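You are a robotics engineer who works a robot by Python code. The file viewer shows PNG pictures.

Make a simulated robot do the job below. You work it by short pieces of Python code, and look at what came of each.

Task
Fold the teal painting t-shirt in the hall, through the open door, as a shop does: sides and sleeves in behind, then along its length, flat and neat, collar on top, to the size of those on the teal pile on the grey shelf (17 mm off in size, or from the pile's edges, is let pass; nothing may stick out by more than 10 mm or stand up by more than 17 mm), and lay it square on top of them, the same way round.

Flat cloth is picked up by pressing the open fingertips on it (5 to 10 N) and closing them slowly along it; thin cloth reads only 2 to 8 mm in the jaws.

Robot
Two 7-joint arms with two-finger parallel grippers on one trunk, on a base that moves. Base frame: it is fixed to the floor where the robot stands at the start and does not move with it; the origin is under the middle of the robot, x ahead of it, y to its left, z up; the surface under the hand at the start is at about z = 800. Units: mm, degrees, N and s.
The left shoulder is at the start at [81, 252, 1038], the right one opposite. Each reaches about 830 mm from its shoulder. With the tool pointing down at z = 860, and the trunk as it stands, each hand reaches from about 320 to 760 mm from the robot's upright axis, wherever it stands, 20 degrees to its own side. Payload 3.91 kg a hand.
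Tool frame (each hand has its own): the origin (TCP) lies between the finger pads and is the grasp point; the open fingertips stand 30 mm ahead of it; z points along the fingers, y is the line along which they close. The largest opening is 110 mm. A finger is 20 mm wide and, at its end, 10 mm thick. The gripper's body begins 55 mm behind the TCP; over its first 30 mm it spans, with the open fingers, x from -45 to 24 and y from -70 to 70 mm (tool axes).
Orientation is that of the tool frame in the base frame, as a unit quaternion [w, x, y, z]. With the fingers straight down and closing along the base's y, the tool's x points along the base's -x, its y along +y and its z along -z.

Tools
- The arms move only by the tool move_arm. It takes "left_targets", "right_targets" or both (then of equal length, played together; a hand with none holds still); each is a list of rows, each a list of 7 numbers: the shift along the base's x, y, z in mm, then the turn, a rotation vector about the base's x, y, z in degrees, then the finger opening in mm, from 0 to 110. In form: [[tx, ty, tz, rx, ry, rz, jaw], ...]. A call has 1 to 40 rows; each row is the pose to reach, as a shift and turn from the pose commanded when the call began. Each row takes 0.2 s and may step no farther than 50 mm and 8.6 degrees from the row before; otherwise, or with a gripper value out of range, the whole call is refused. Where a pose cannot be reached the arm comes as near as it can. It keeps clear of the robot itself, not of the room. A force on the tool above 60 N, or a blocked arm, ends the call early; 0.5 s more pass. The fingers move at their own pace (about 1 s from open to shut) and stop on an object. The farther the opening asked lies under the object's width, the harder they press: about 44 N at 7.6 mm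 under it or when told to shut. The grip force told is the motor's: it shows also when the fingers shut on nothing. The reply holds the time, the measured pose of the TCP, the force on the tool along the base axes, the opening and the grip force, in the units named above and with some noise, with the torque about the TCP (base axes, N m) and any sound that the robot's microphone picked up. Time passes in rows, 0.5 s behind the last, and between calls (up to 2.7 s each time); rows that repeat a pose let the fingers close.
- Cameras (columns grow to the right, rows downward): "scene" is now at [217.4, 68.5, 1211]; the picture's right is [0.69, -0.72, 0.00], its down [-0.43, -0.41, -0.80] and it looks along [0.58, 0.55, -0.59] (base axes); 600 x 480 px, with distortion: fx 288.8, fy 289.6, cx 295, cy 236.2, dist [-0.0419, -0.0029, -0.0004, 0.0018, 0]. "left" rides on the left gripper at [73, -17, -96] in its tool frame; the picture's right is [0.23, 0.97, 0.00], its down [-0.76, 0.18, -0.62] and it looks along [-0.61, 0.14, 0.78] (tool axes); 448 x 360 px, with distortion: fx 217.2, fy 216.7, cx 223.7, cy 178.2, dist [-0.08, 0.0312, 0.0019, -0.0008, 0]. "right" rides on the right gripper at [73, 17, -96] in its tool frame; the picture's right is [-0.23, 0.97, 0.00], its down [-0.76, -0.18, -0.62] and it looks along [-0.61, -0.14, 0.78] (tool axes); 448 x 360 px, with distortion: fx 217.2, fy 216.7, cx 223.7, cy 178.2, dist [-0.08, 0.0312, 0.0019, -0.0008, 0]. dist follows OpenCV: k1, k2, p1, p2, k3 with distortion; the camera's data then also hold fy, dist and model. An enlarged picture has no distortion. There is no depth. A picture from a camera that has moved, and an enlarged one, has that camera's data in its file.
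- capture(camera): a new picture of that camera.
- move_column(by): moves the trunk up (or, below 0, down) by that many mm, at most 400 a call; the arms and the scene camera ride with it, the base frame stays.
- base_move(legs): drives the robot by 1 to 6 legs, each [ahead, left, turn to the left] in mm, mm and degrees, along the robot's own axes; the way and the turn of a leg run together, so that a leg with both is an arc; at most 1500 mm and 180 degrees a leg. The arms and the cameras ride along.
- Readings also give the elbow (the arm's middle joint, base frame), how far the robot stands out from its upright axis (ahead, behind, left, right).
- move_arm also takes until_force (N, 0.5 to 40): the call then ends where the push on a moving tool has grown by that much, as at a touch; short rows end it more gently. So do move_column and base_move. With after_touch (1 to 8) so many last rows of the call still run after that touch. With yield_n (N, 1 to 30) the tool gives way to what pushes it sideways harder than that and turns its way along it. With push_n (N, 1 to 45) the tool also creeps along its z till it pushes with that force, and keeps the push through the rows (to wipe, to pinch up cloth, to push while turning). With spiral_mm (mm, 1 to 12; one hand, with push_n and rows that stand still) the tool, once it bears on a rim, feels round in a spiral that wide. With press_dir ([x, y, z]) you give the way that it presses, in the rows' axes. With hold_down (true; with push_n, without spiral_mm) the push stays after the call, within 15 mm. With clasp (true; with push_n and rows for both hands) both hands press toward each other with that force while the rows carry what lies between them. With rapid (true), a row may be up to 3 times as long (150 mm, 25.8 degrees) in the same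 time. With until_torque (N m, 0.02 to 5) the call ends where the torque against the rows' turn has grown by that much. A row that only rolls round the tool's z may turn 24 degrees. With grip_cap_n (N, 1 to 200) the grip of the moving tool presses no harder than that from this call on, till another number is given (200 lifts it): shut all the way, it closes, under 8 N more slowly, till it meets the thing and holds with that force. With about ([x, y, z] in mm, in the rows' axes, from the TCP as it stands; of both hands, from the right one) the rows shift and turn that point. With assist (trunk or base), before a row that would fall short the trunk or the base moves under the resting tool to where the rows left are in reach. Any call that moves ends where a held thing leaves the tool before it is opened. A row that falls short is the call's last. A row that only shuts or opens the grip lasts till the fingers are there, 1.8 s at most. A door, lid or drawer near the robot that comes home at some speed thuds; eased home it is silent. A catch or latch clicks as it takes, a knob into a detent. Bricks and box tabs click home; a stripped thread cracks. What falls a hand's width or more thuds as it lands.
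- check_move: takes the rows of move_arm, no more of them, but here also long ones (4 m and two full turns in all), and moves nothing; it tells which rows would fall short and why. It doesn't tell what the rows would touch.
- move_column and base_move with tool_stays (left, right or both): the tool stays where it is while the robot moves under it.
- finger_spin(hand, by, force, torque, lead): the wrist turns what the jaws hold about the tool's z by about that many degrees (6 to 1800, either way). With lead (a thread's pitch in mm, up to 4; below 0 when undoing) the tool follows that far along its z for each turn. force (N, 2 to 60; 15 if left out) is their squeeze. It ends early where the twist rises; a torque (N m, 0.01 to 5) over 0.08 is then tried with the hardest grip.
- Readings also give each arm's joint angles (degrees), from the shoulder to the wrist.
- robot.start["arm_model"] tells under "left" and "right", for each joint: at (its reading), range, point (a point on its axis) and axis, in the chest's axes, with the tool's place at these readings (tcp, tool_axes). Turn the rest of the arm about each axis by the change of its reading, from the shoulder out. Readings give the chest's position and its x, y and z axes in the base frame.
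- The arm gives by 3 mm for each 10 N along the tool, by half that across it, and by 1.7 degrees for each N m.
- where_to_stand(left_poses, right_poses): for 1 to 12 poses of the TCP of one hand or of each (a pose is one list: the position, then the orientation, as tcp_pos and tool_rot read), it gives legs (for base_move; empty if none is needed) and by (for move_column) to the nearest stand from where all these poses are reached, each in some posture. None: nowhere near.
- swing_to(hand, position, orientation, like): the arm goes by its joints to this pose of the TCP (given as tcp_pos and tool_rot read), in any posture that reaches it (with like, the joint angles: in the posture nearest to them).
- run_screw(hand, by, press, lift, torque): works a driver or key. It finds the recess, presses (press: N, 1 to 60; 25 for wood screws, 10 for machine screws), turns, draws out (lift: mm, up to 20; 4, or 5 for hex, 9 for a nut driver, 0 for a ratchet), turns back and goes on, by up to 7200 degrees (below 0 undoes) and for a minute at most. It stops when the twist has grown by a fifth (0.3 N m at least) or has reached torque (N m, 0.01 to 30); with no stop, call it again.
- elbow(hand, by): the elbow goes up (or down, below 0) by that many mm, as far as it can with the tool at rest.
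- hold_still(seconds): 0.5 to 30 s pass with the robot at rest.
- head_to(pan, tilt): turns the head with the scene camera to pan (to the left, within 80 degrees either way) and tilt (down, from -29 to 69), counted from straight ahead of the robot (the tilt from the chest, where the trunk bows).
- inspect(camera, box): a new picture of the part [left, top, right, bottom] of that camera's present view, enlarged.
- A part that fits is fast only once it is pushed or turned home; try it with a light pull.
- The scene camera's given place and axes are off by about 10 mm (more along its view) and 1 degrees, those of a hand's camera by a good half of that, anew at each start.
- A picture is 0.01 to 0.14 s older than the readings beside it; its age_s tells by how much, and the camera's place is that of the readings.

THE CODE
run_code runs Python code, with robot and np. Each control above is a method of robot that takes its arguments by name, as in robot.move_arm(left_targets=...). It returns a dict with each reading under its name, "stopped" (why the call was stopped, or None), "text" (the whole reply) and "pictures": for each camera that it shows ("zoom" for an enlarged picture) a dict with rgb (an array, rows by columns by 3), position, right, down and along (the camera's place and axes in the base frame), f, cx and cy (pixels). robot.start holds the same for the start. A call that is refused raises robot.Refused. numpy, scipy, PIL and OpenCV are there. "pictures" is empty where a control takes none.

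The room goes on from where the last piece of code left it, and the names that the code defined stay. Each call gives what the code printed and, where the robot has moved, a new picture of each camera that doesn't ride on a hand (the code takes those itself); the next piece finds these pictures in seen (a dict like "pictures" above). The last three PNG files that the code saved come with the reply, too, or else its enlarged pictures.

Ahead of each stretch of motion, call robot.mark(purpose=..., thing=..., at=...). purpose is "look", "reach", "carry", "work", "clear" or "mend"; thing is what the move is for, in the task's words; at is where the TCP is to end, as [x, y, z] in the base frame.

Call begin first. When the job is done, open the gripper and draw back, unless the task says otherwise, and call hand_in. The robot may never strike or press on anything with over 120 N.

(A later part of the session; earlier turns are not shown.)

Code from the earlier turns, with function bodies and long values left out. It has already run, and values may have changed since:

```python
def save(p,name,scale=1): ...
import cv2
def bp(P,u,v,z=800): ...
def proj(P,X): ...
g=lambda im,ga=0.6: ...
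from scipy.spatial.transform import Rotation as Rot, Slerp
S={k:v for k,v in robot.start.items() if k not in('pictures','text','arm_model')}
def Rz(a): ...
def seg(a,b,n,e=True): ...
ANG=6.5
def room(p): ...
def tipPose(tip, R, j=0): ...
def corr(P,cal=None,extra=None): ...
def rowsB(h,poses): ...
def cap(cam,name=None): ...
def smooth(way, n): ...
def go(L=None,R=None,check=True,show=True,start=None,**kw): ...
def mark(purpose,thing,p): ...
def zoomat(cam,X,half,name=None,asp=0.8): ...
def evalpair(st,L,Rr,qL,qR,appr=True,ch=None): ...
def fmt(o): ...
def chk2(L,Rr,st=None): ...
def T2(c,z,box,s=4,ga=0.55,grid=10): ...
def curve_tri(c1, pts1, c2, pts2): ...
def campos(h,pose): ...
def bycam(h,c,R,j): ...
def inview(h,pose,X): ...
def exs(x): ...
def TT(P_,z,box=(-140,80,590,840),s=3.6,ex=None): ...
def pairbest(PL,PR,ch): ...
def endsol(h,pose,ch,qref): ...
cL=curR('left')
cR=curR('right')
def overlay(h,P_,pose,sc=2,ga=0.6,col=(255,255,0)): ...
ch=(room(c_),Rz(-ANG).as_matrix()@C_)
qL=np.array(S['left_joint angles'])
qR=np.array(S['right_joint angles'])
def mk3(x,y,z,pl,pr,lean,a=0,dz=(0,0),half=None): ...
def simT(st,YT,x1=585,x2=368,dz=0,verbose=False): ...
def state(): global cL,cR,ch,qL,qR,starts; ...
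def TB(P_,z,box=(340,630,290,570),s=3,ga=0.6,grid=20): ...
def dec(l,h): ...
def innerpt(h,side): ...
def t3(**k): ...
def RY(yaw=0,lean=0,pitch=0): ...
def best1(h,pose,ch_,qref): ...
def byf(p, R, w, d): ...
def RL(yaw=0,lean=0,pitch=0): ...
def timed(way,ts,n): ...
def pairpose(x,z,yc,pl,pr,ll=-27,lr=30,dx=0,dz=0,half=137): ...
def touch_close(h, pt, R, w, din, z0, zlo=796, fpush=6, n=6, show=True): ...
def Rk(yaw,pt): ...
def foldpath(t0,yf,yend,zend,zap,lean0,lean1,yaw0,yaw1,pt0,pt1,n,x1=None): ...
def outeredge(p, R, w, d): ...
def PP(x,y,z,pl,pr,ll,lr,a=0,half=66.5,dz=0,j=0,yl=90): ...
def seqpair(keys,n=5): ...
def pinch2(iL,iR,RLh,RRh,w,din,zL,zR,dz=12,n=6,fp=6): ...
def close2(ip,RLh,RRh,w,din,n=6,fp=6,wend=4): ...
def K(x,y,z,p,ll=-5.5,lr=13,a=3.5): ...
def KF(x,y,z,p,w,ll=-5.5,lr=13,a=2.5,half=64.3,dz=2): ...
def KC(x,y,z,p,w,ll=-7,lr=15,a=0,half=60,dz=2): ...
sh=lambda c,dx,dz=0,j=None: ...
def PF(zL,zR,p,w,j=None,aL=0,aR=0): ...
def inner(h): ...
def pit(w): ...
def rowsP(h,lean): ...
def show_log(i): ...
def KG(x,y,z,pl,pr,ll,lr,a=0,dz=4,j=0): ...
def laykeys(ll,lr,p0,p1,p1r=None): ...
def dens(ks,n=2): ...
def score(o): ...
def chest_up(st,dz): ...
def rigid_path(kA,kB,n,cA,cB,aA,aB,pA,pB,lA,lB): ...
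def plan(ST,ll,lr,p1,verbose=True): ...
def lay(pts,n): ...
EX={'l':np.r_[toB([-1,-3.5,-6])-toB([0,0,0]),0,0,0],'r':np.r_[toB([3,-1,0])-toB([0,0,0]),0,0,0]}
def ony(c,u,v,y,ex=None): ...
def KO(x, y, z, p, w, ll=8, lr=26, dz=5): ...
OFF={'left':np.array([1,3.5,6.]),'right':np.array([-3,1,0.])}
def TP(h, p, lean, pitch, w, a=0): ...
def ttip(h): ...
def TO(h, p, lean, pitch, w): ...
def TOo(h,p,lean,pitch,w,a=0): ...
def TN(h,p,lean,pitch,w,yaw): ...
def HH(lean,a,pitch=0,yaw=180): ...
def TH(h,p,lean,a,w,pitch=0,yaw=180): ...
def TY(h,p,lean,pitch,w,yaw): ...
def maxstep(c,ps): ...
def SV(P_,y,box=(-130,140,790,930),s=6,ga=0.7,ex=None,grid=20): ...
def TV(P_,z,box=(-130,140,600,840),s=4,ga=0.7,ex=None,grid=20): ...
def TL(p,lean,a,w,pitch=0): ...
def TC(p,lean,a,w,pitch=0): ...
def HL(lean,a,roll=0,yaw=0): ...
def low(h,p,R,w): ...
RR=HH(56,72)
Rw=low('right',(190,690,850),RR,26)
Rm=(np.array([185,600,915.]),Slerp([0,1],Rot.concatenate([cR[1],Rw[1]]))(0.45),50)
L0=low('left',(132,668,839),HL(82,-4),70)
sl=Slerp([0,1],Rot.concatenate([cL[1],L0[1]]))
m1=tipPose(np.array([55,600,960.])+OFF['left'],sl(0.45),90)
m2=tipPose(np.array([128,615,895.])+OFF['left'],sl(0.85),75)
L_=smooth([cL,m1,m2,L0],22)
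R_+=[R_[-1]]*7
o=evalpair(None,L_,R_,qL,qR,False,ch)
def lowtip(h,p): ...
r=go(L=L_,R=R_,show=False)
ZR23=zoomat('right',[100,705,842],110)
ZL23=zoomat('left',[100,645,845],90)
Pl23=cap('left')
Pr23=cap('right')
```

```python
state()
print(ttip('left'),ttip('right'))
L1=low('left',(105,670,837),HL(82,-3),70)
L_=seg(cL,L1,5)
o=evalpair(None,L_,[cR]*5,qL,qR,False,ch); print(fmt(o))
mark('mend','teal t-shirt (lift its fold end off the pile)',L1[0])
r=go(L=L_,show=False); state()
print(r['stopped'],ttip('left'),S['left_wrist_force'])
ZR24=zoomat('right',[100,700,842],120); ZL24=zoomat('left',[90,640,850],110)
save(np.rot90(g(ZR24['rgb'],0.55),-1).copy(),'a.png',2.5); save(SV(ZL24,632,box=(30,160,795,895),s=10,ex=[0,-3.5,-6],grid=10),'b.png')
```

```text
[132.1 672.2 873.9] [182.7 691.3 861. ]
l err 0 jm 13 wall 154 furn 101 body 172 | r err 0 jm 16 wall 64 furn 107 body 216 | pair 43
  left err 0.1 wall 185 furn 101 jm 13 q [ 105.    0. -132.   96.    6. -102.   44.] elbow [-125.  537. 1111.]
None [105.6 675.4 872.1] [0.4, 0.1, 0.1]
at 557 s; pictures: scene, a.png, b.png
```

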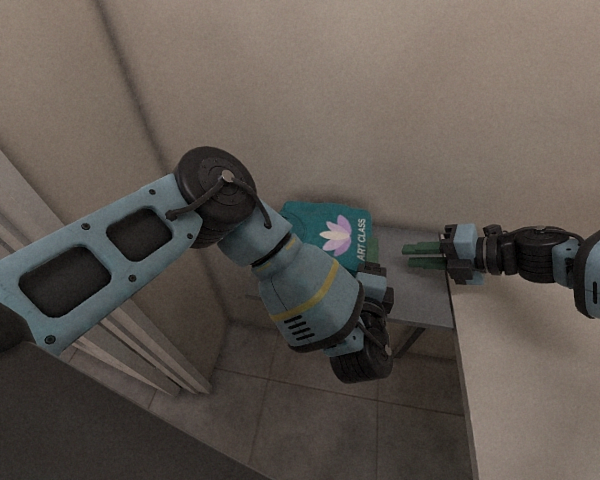

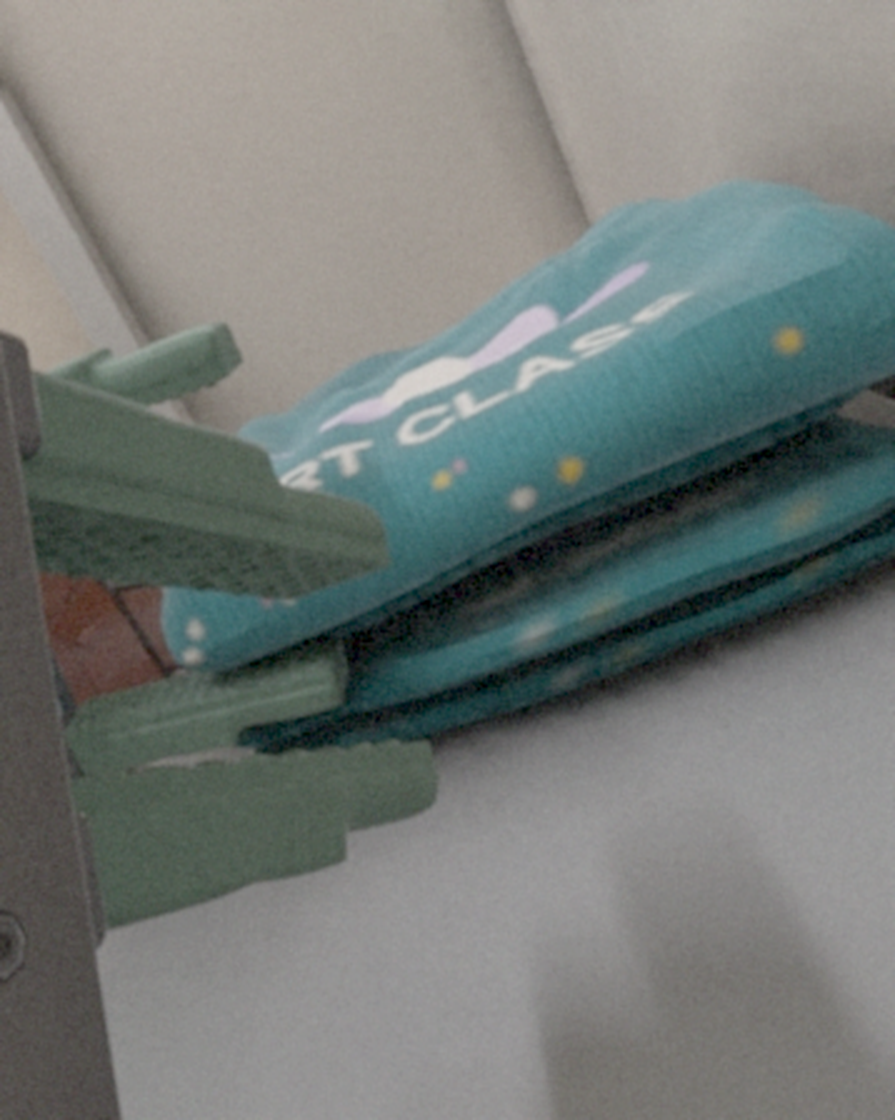

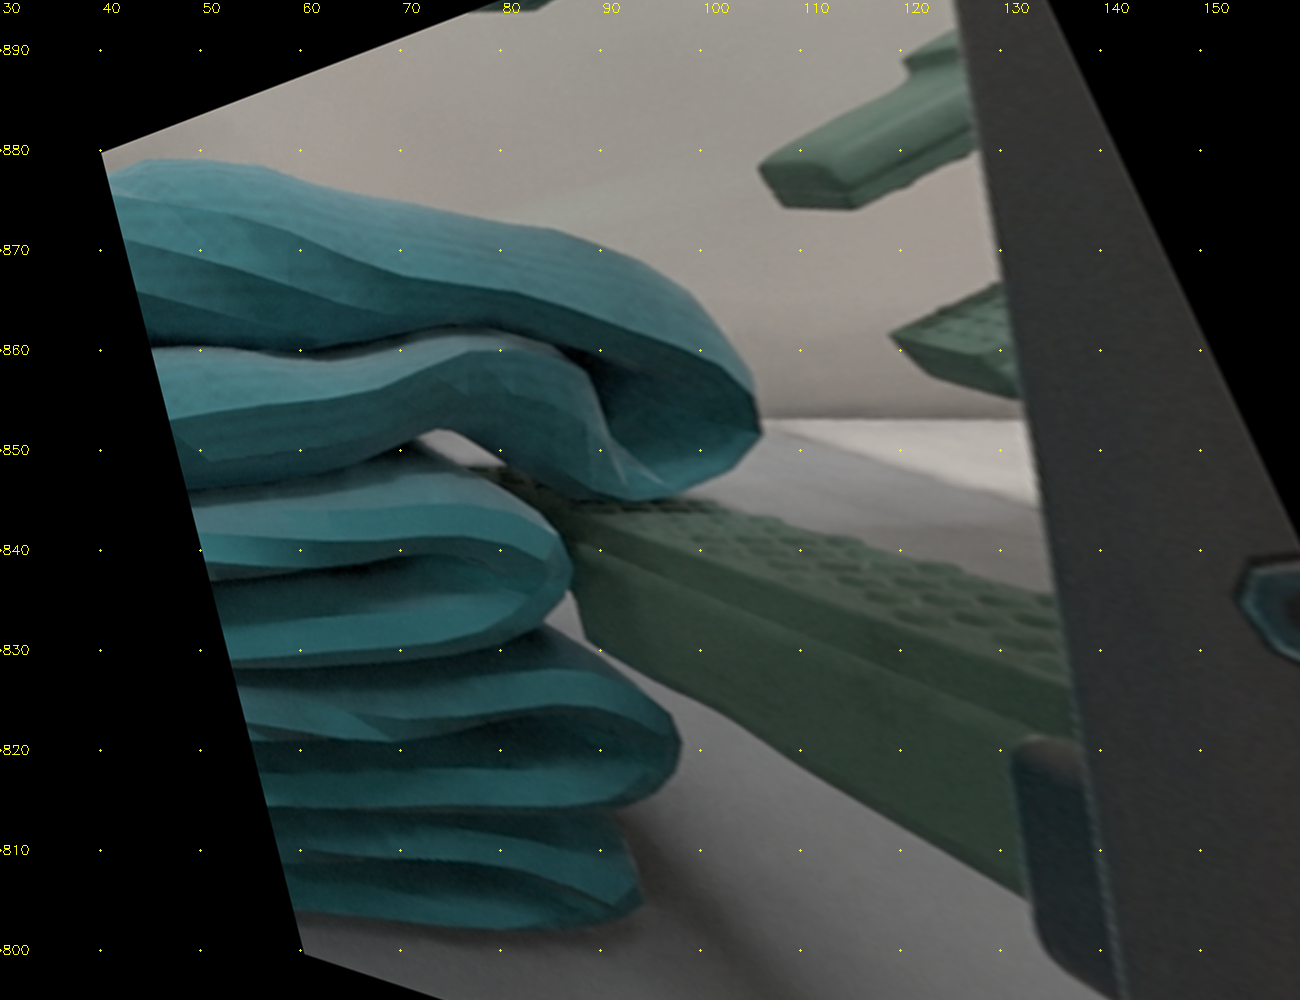

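```python
state()
def TLc(p,lean,a,roll,w): return tipPose(np.array(p,float)+OFF['left'],HL(lean,a,roll),w)
L_=[TLc((105,675,873),82,-3,2,58),TLc((104,675,873),82,-3,4,44),TLc((103,675,873),82,-3,6,30),TLc((102,675,873),82,-3,8,16)]+[TLc((102,675,873),82,-3,8,0)]*5
o=evalpair(None,L_,[cR]*len(L_),qL,qR,False,ch); print(fmt(o))
r=go(L=L_,show=False); state()
print(r['stopped'],ttip('left'),S['left_wrist_force'],[l for l in r['text'].split('\n') if 'mm' in l or 'grip' in l][:4],{k:v for k,v in S.items() if 'finger' in k or 'jaw' in k or 'gap' in k})
ZR25=zoomat('right',[100,700,850],120); ZL25=zoomat('left',[80,640,850],130)
save(np.rot90(g(ZR25['rgb'],0.55),-1).copy(),'a.png',2.5); save(SV(ZL25,630,box=(10,160,795,905),s=9,ex=[0,-3.5,-6],grid=10),'b.png')
```

```text
l err 0 jm 13 wall 154 furn 101 body 176 | r err 0 jm 16 wall 64 furn 107 body 216 | pair 64
  left err 0.0 wall 180 furn 101 jm 13 q [ 104.    2. -131.   98.    3. -102.   51.] elbow [-135.  540. 1107.]
None [102.  674.5 872.5] [-0.3, 0.1, -0.3] [] {}
at 561 s; pictures: scene, a.png, b.png
```

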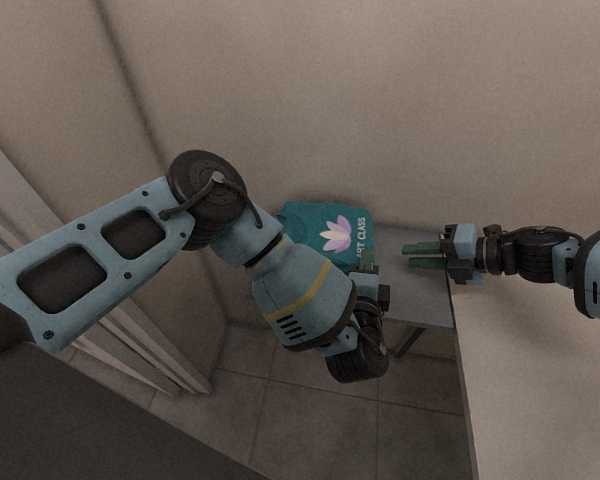

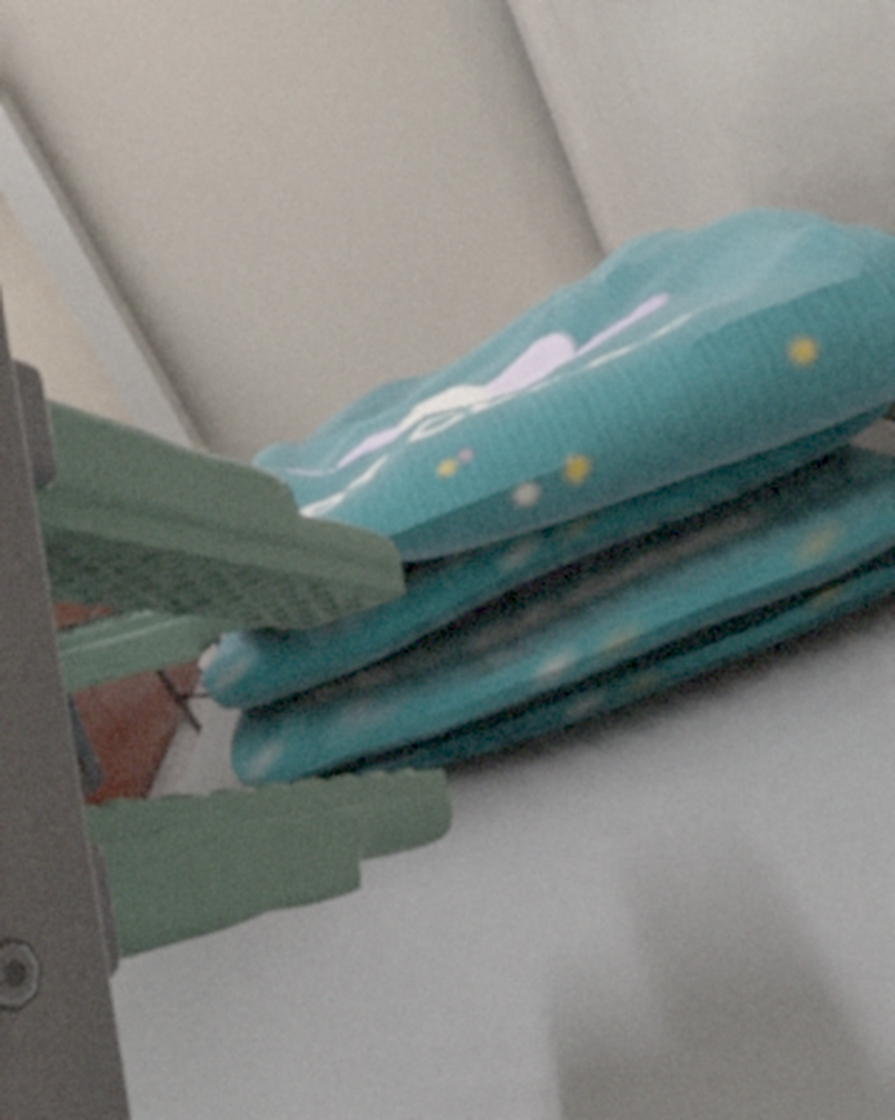

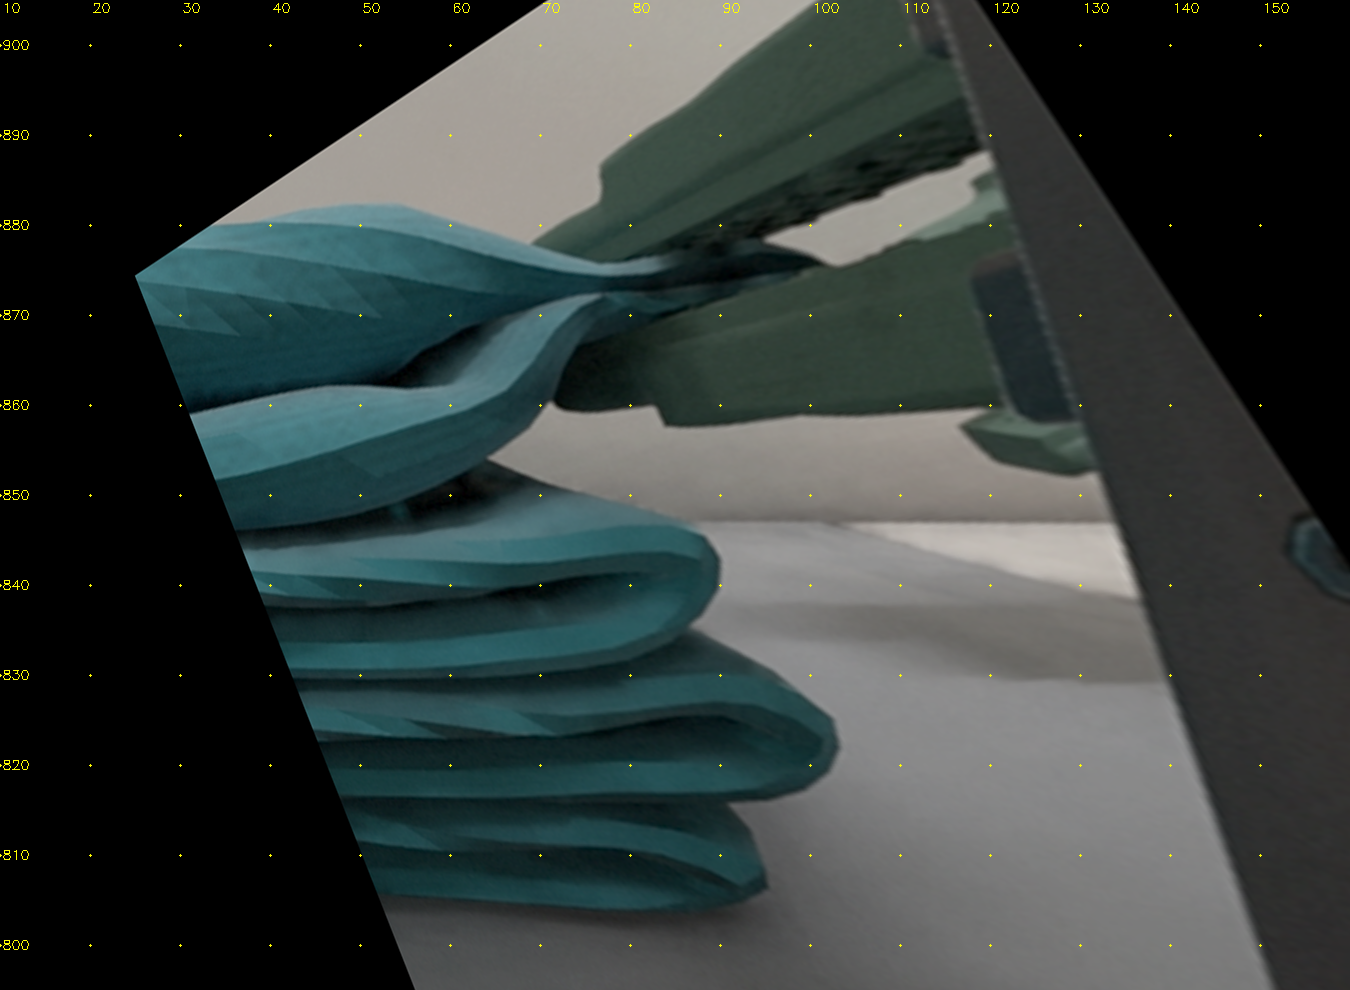

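```python
state()
L2=TLc((84,675,916),87,-4,36,0)
L_=smooth([(cL[0],cL[1],0),TLc((96,675,894),84,-3.5,22,0),L2],8)
o=evalpair(None,L_,[cR]*len(L_),qL,qR,False,ch); print(fmt(o),maxstep(cL,L_))
assert o['left']['jm']>5 and o['pair']>15
r=go(L=L_,show=False); state()
print(r['stopped'],ttip('left'),S['left_wrist_force'])
ZR26=zoomat('right',[90,705,855],120); ZL26=zoomat('left',[70,645,860],150); Zs26=zoomat('scene',[10,715,865],72); Pl26=cap('left')
save(np.rot90(g(ZR26['rgb'],0.55),-1).copy(),'a.png',2.5); save(SV(Pl26,630,box=(-20,160,795,935),s=8,ex=[0,-3.5,-6],grid=10),'b.png'); save(Zs26,'c.png',1.5)
print(np.round(room(np.array(Pl26['position']))))
```

```text
l err 0 jm 8 wall 151 furn 103 body 182 | r err 0 jm 16 wall 64 furn 107 body 216 | pair 68 (np.float64(6.927553183847551), np.float64(4.521765789151244))
  left err 0.1 wall 151 furn 103 jm 8 q [ 103.    9. -126.  103.  -10. -107.   71.] elbow [-172.  545. 1099.]
None [ 84.1 675.5 915.7] [-0.2, 0.2, -0.8]
[ 24. 559. 865.]
at 563 s; pictures: scene, a.png, b.png, c.png
```

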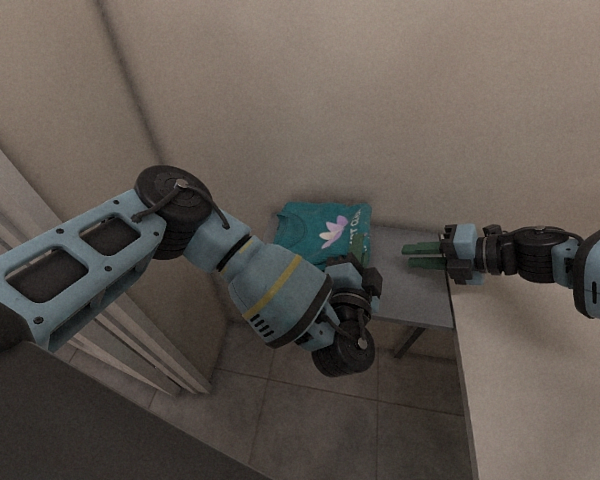

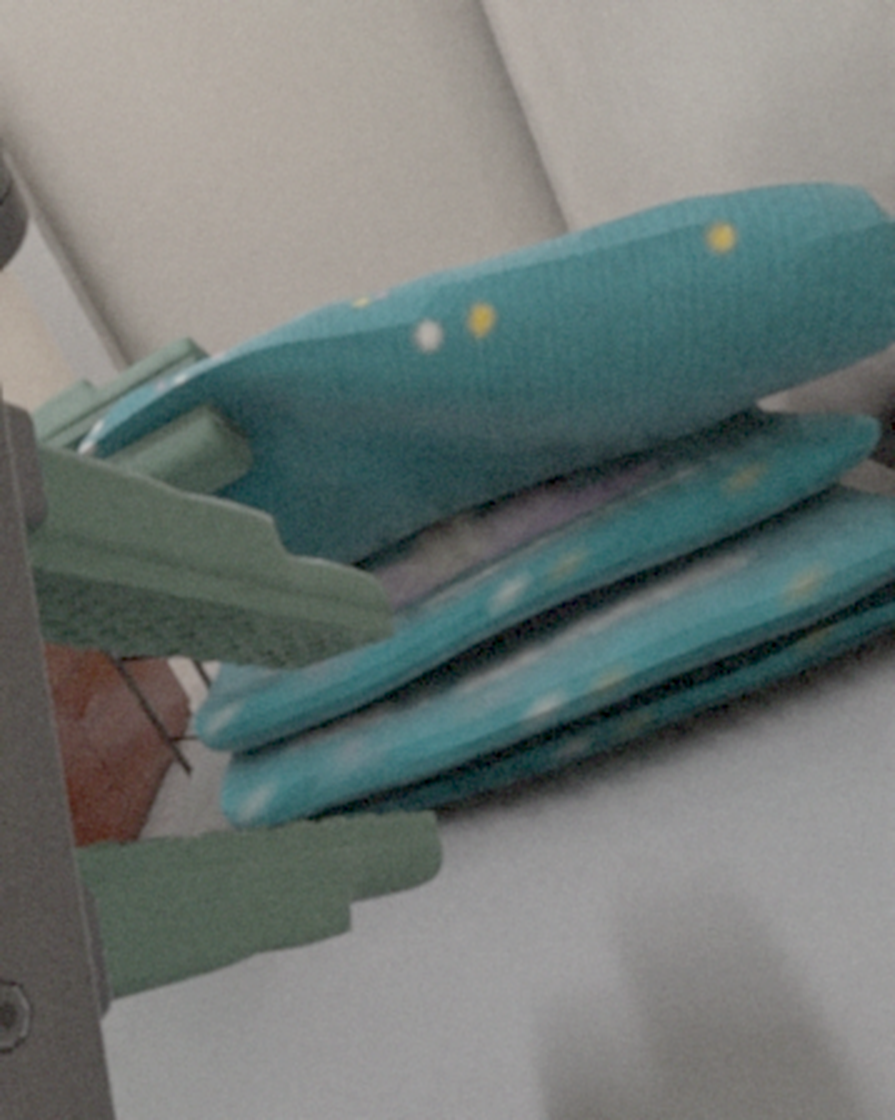

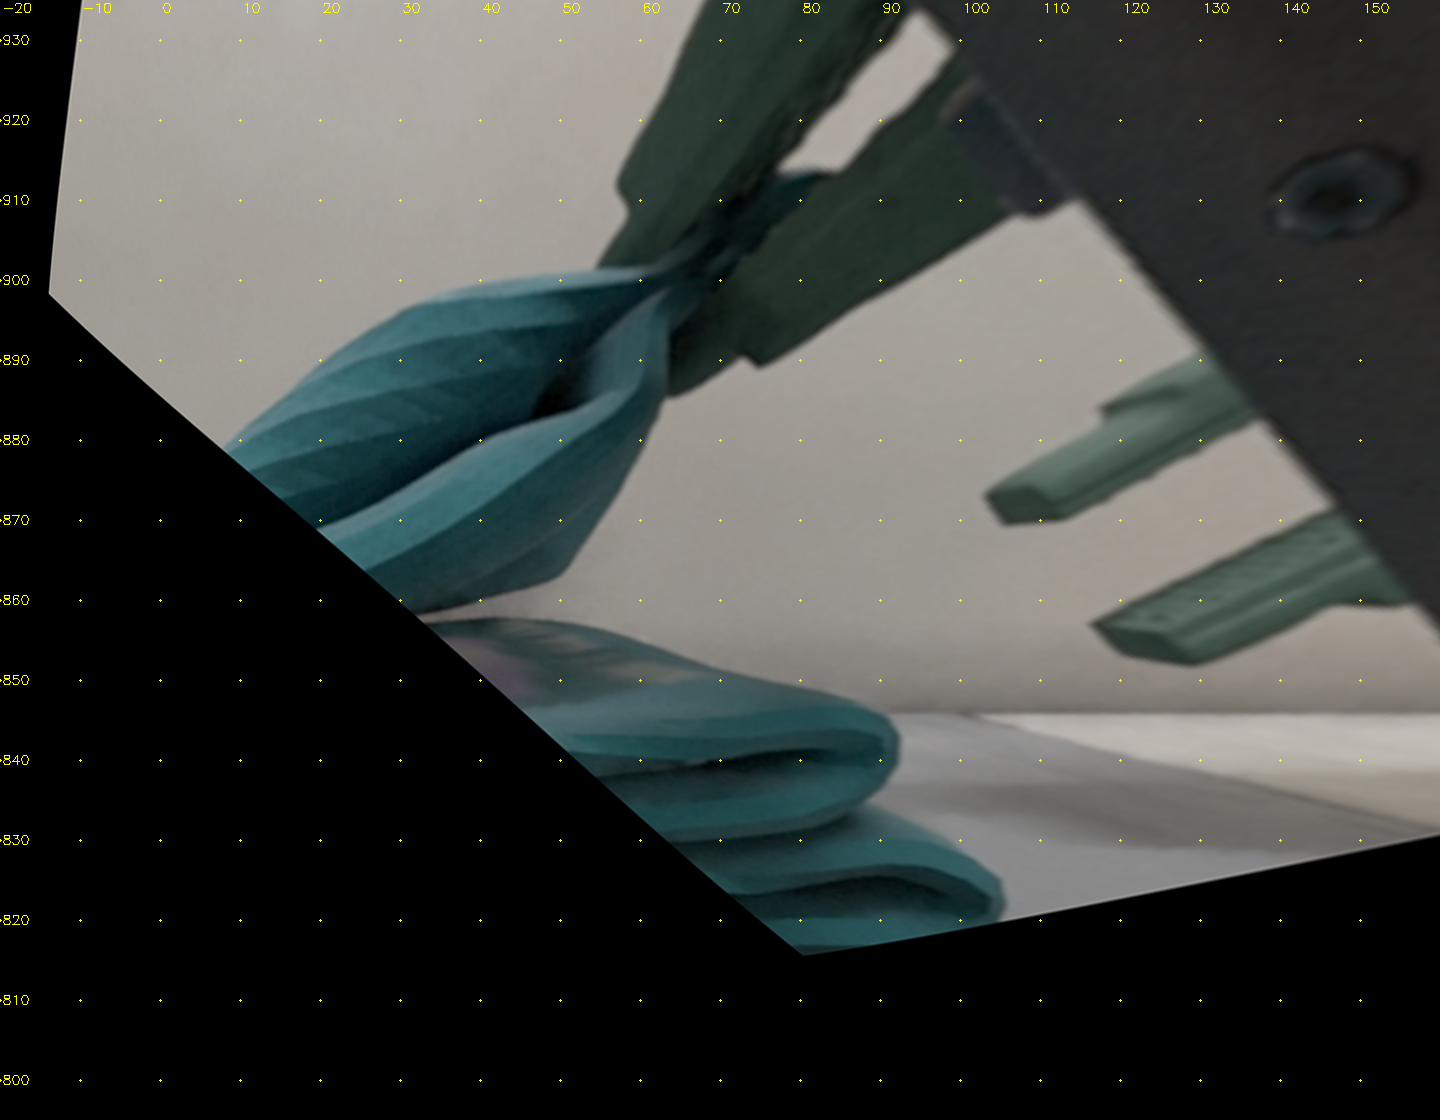

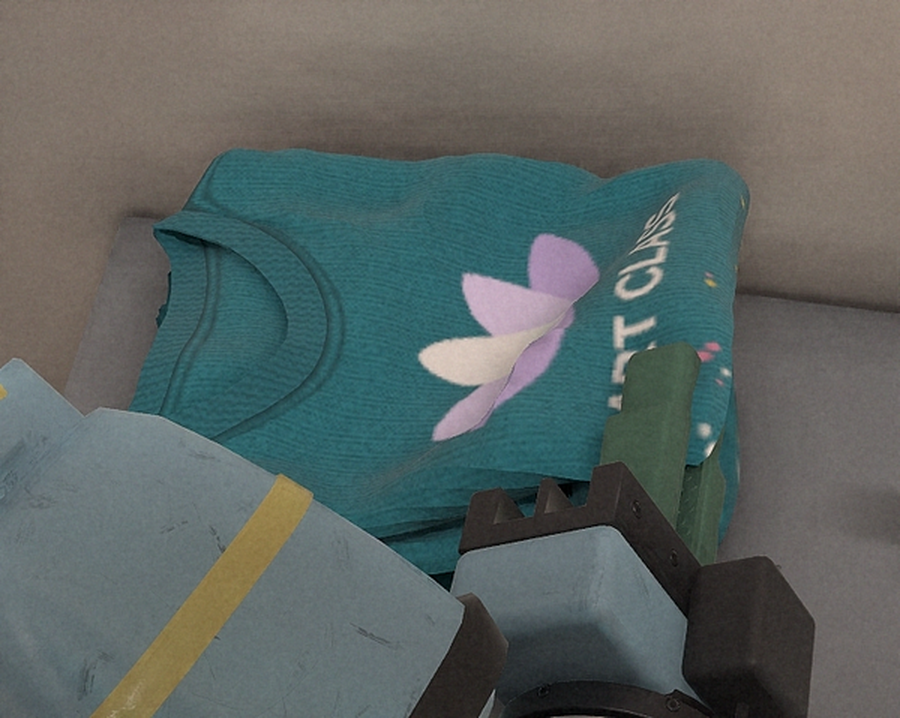

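```python
def unrot(P_,u,v,s=2.5):
    H=P_['rgb'].shape[0]; uu=(u+.5)/s-.5; vv=(v+.5)/s-.5   # picture was np.rot90(k=-1)
    return vv,H-1-uu
def ray(P_,u,v,ex=None):
    Pc=corr(P_,extra=ex); o=room(np.array(Pc['position'])); a=room(bp(Pc,u,v,700)); d=a-o; return o,d/np.linalg.norm(d)
def onx(P_,u,v,x,ex=None):
    o,d=ray(P_,u,v,ex); return np.round(o+d*(x-o[0])/d[0],1)
pts={'top white dot':(510,592),'top yellow':(565,565),'top far yellow':(742,477),'top near corner dot':(222,718),'top lower rim mid':(490,632),'top upper rim mid':(470,588),'2nd white dot':(545,707),'2nd top rim':(500,668),'2nd near dot':(255,803),'top far corner':(875,432),'packet underside':(470,512)}
for k,(u,v) in pts.items():
    print(k,[onx(ZR26,*unrot(ZR26,u,v),x,EX['r']).tolist() for x in (85,95,110)])
def XV(P_,x,box=(600,830,795,935),s=7,ga=0.55,ex=None):
    Pc=corr(P_,extra=ex); y0,y1,z0,z1=box
    ys=np.arange(y0,y1,1/s); zs=np.arange(z1,z0,-1/s); Y,Z=np.meshgrid(ys,zs)
    uv=proj(Pc,Rz(ANG).apply(np.c_[np.full(Y.size,x),Y.ravel(),Z.ravel()])).astype(np.float32)
    im=np.ascontiguousarray(cv2.remap(g(P_['rgb'],ga),uv[:,0].reshape(Y.shape),uv[:,1].reshape(Y.shape),cv2.INTER_CUBIC))
    for y in range(int(np.ceil(y0/20)*20),y1,20):
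        cv2.putText(im,str(y),(int((y-y0)*s)+2,12),0,0.45,(255,255,0),1)
        for z in range(int(np.ceil(z0/10)*10),z1,10): cv2.circle(im,(int((y-y0)*s),int((z1-z)*s)),1,(255,255,0),-1)
    for z in range(int(np.ceil(z0/10)*10),z1,10): cv2.putText(im,str(z),(2,int((z1-z)*s)+4),0,0.45,(255,255,0),1)
    return im
save(XV(ZR26,92,ex=EX['r']),'a.png')
ZL26b=zoomat('left',[92,705,845],45); save(SV(ZL26b,705,box=(40,190,800,900),s=9,ex=[0,-3.5,-6],grid=10),'b.png')
```

```text
Traceback (most recent call last):
  File "code340", line 5, in ray
    Pc=corr(P_,extra=ex); o=room(np.array(Pc['position'])); a=room(bp(Pc,u,v,700)); d=a-o; return o,d/np.linalg.norm(d)
                                                                   ~~^^^^^^^^^^^^
  File "code4", line 11, in bp
    o,w=ray(P,u,v); return o+w*(z-o[2])/w[2]
        ~~~^^^^^^^
  File "code340", line 5, in ray
    Pc=corr(P_,extra=ex); o=room(np.array(Pc['position'])); a=room(bp(Pc,u,v,700)); d=a-o; return o,d/np.linalg.norm(d)
  File "code19", line 6, in corr
    U,_,Vt=np.linalg.svd(M); M=U@Vt
           ~~~~~~~~~~~~~^^^
RecursionError: maximum recursion depth exceeded
at 563 s; pictures: none, as the robot has not moved
```

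```python
def ray(P,u,v):
    K=np.array([[P['f'],0,P['cx']],[0,P.get('fy',P['f']),P['cy']],[0,0,1]])
    d=P.get('dist',None)
    if d is None: d=np.zeros(5)
    n=cv2.undistortPointsIter(np.array([[[u,v]]],float),K,np.array(d,float),None,None,(cv2.TERM_CRITERIA_COUNT|cv2.TERM_CRITERIA_EPS,50,1e-9))[0,0]
    w=np.array(P['right'])*n[0]+np.array(P['down'])*n[1]+np.array(P['along'])
    return np.array(P['position'],float),w/np.linalg.norm(w)
def onx(P_,u,v,x,ex=None):
    o,d=ray(corr(P_,extra=ex),u,v); o=Rz(-ANG).apply(o); d=Rz(-ANG).apply(d); return np.round(o+d*(x-o[0])/d[0],1)
pts={'top white dot':(510,592),'top yellow':(565,565),'top far yellow':(742,477),'top near corner dot':(222,718),'top lower rim mid':(490,632),'top upper rim mid':(470,588),'2nd white dot':(545,707),'2nd top rim':(500,668),'2nd near dot':(255,803),'top far corner':(875,432),'packet underside':(470,512)}
for k,(u,v) in pts.items():
    print(k,[onx(ZR26,*unrot(ZR26,u,v),x,EX['r']).tolist() for x in (85,95,110)])
def XV(P_,x,box=(600,830,795,935),s=7,ga=0.55,ex=None):
    Pc=corr(P_,extra=ex); y0,y1,z0,z1=box
    ys=np.arange(y0,y1,1/s); zs=np.arange(z1,z0,-1/s); Y,Z=np.meshgrid(ys,zs)
    uv=proj(Pc,Rz(ANG).apply(np.c_[np.full(Y.size,x),Y.ravel(),Z.ravel()])).astype(np.float32)
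    im=np.ascontiguousarray(cv2.remap(g(P_['rgb'],ga),uv[:,0].reshape(Y.shape),uv[:,1].reshape(Y.shape),cv2.INTER_CUBIC))
    for y in range(int(np.ceil(y0/20)*20),y1,20):
        cv2.putText(im,str(y),(int((y-y0)*s)+2,12),0,0.45,(255,255,0),1)
        for z in range(int(np.ceil(z0/10)*10),z1,10): cv2.circle(im,(int((y-y0)*s),int((z1-z)*s)),1,(255,255,0),-1)
    for z in range(int(np.ceil(z0/10)*10),z1,10): cv2.putText(im,str(z),(2,int((z1-z)*s)+4),0,0.45,(255,255,0),1)
    return im
save(XV(ZR26,92,ex=EX['r']),'a.png')
ZL26b=zoomat('left',[100,705,845],55); save(SV(ZL26b,705,box=(40,190,800,900),s=9,ex=[0,-3.5,-6],grid=10),'b.png')
```

```text
top white dot [[85.0, 717.7, 838.8], [95.0, 718.1, 842.3], [110.0, 718.8, 847.5]]
top yellow [[85.0, 731.5, 839.2], [95.0, 731.3, 842.6], [110.0, 731.1, 847.9]]
top far yellow [[85.0, 772.0, 840.4], [95.0, 770.1, 843.9], [110.0, 767.3, 849.0]]
top near corner dot [[85.0, 636.4, 840.7], [95.0, 640.3, 844.1], [110.0, 646.2, 849.3]]
top lower rim mid [[85.0, 709.4, 831.5], [95.0, 710.2, 835.3], [110.0, 711.4, 841.0]]
top upper rim mid [[85.0, 709.7, 844.1], [95.0, 710.5, 847.4], [110.0, 711.7, 852.3]]
2nd white dot [[85.0, 713.4, 806.6], [95.0, 714.0, 811.4], [110.0, 715.0, 818.8]]
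2nd top rim [[85.0, 707.8, 821.5], [95.0, 708.6, 825.7], [110.0, 709.9, 832.1]]
2nd near dot [[85.0, 631.4, 813.4], [95.0, 635.5, 817.9], [110.0, 641.7, 824.8]]
top far corner [[85.0, 797.9, 837.0], [95.0, 794.9, 840.5], [110.0, 790.4, 845.9]]
packet underside [[85.0, 717.3, 861.2], [95.0, 717.7, 863.7], [110.0, 718.4, 867.5]]
at 566 s; pictures: a.png, b.png
```

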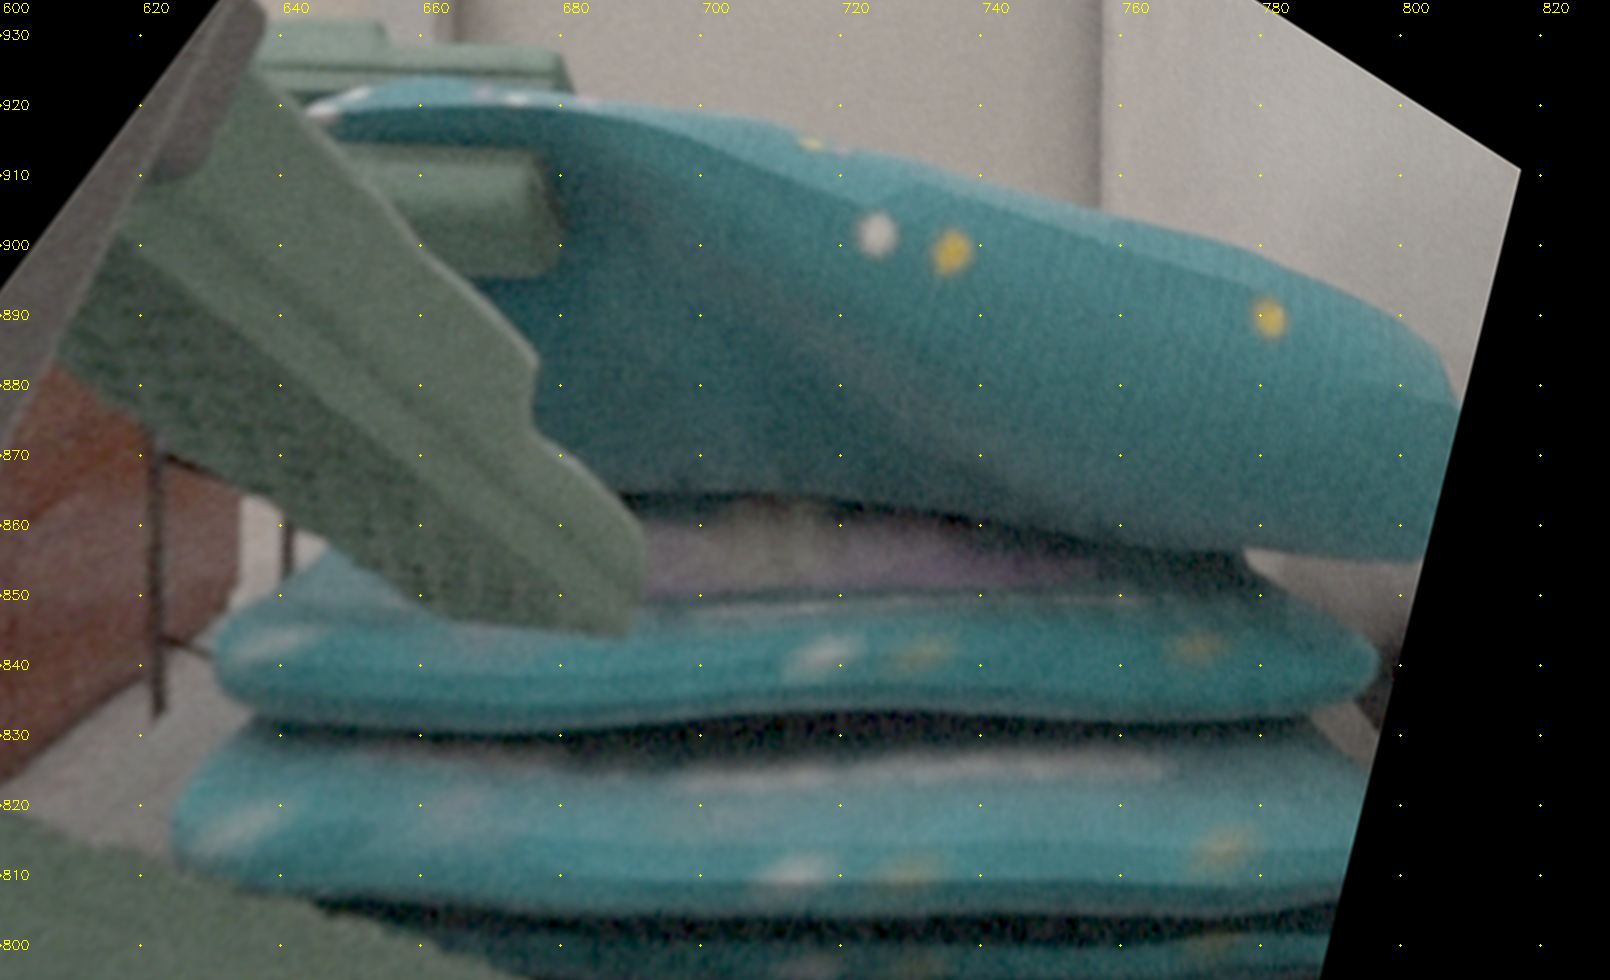

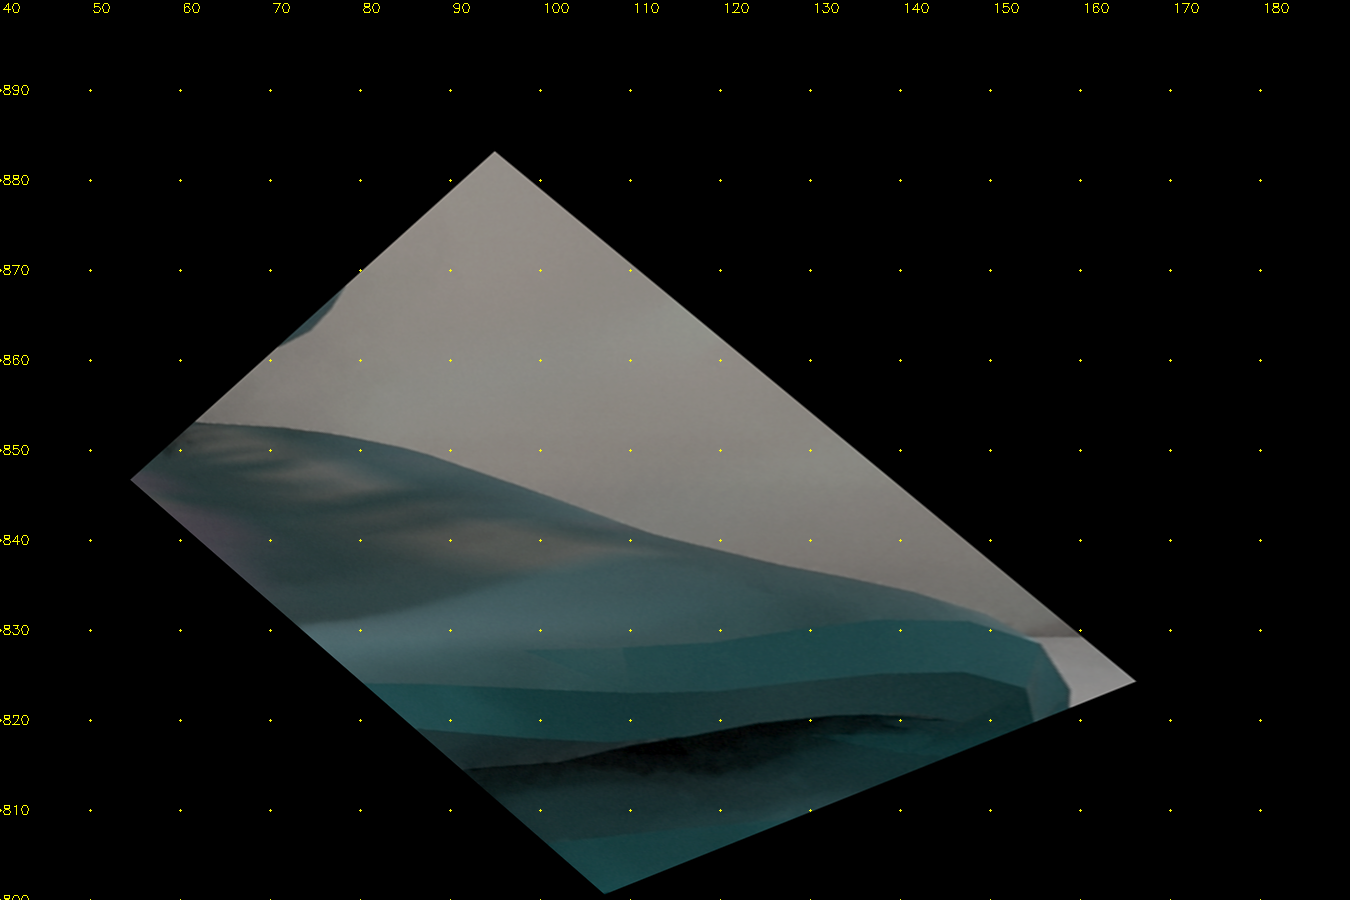

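```python
state()
RR=HH(56,76)
g1=low('right',(125,702,846),HH(56,74),28); g2=low('right',(99,708,835),RR,28); g3=low('right',(90,710,831),RR,28)
R_=smooth([cR,g1,g2,g3],10)
o=evalpair(None,[cL]*10,R_,qL,qR,False,ch); print(fmt(o),maxstep(cR,R_)); print([lowtip('right',p) for p in R_])
assert o['pair']>8 and o['right']['wall']>20
mark('mend','top shirt of the teal pile (take its fold)',g3[0])
r=go(R=R_,show=False); state()
print(r['stopped'],ttip('right'),S['right_wrist_force'])
ZR27=zoomat('right',[90,710,845],90); ZL27=zoomat('left',[90,680,850],110)
save(np.rot90(g(ZR27['rgb'],0.55),-1).copy(),'a.png',2.5); save(SV(ZL27,700,box=(20,190,800,920),s=8,ex=[0,-3.5,-6],grid=10),'b.png')
```

```text
l err 0 jm 9 wall 136 furn 105 body 183 | r err 0 jm 17 wall 34 furn 92 body 187 | pair 20 (np.float64(13.197470990337486), np.float64(0.8556289493570428))
[[183, 690, 850], [174, 692, 850], [163, 694, 849], [151, 696, 849], [138, 699, 847], [125, 702, 846], [114, 705, 843], [104, 707, 837], [96, 709, 834], [90, 710, 831]]
  right err 0.3 wall 98 furn 92 jm 17 q [ 109.    9. -129.   59.   10.   34.  -15.] elbow [ 375.  440. 1136.]
None [ 82.7 712.6 842.3] [1.9, -3.0, 0.6]
at 569 s; pictures: scene, a.png, b.png
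```

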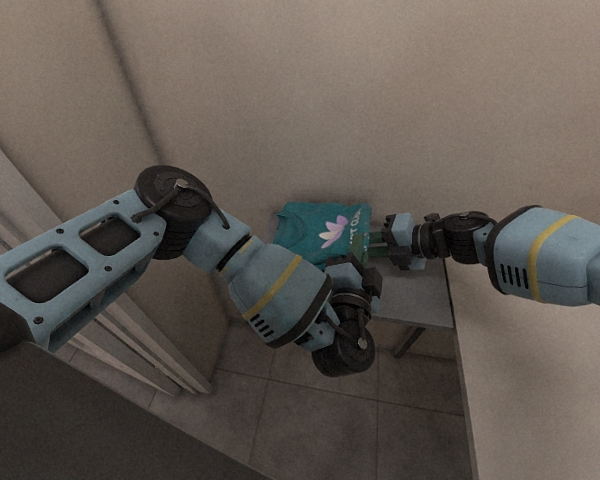

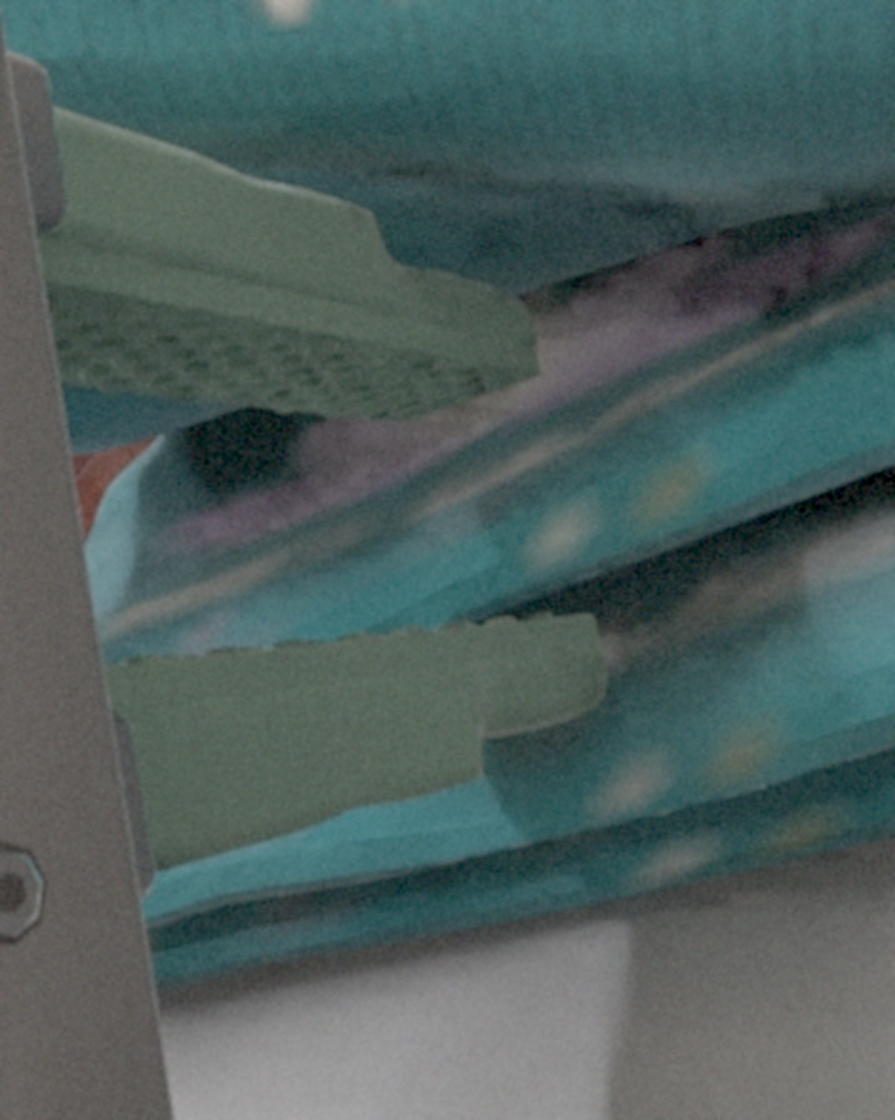

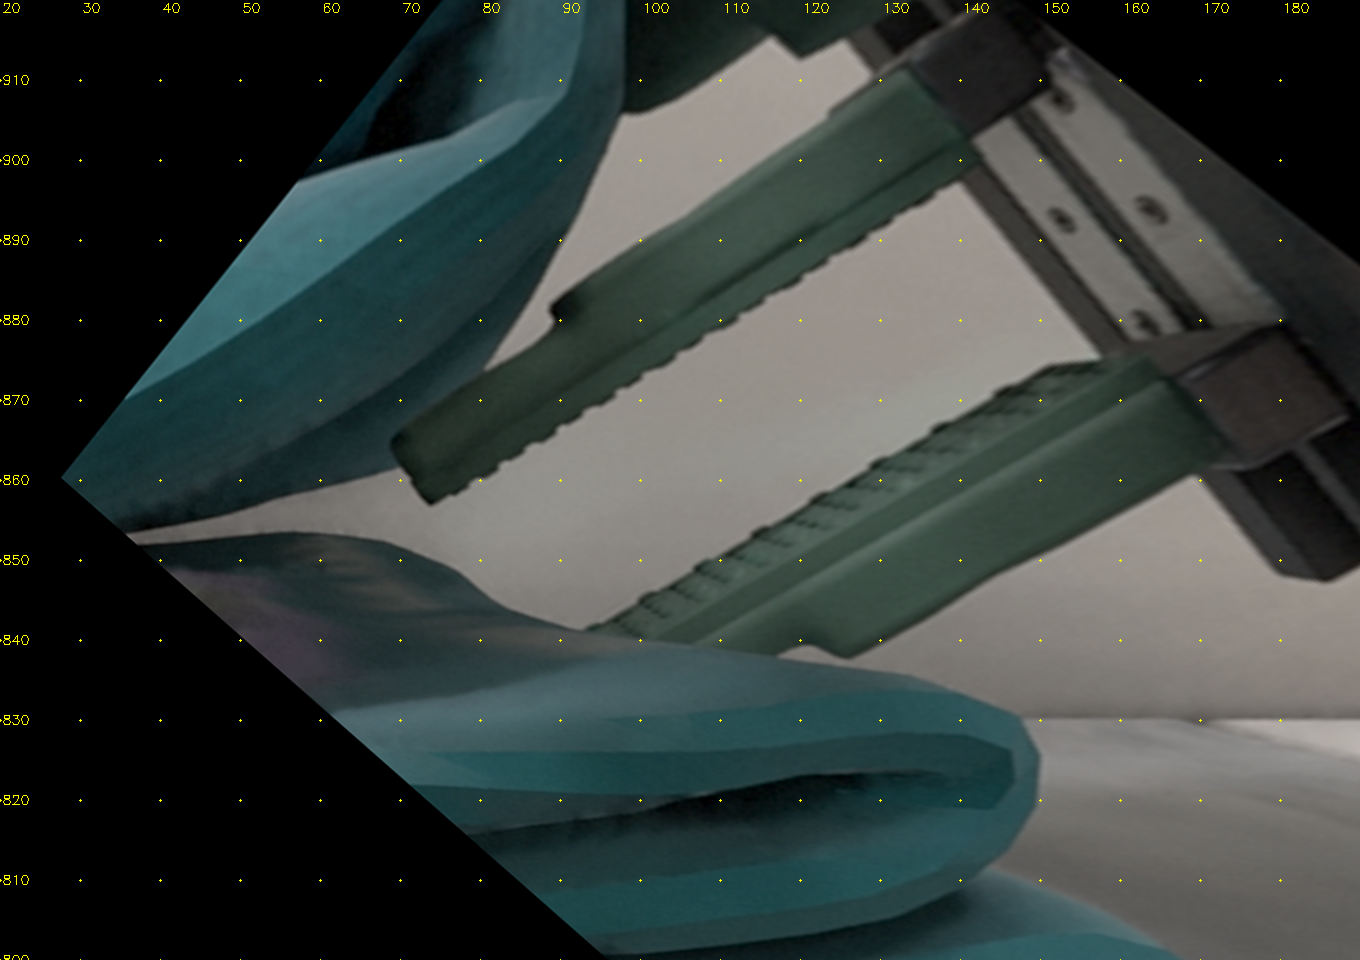

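```python
state()
print(qR)
for lean,a in ((46,76),(40,76),(34,76),(40,84),(34,84),(40,66)):
    e=low('right',(88,708,833),HH(lean,a),30)
    R_=seg(cR,e,6); o=evalpair(None,[cL]*6,R_,qL,qR,False,ch)
    t=robot.check_move(right_targets=rowsB('right',R_))['text']
    print(lean,a,fmt(o)[46:],np.round(o['right']['q']),np.round(o['right']['el']),t[:160].replace('\n',' '))
```

```text
[ 108.5    8.9 -128.3   58.6    7.7   34.5  -13.4]
46 76 r 0 jm 10 wall 33 furn 96 body 170 | pair 8 [ 116.    3. -137.   61.    6.   32.   -3.] [ 348.  449. 1172.] every row is in reach
40 76 r 0 jm 4 wall 30 furn 99 body 160 | pair 4 [ 119.   -1. -143.   60.    5.   33.    3.] [ 325.  453. 1190.] every row is in reach
34 76 r 0 jm 1 wall 27 furn 101 body 152 | pair 2 [ 121.   -5. -146.   58.    1.   34.   10.] [ 303.  454. 1200.] every row is in reach
40 84 r 0 jm 6 wall 16 furn 99 body 160 | pair 8 [ 116.   -2. -141.   52.    2.   42.   -2.] [ 318.  454. 1173.] every row is in reach
34 84 r 0 jm 1 wall 15 furn 101 body 152 | pair 5 [ 119.   -6. -146.   52.    1.   43.    3.] [ 297.  455. 1186.] every row is in reach
40 66 r 0 jm 2 wall 36 furn 99 body 158 | pair -0 [ 122.   -1. -145.   68.    9.   21.    8.] [ 326.  452. 1207.] every row is in reach
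at 573 s; pictures: scene
```

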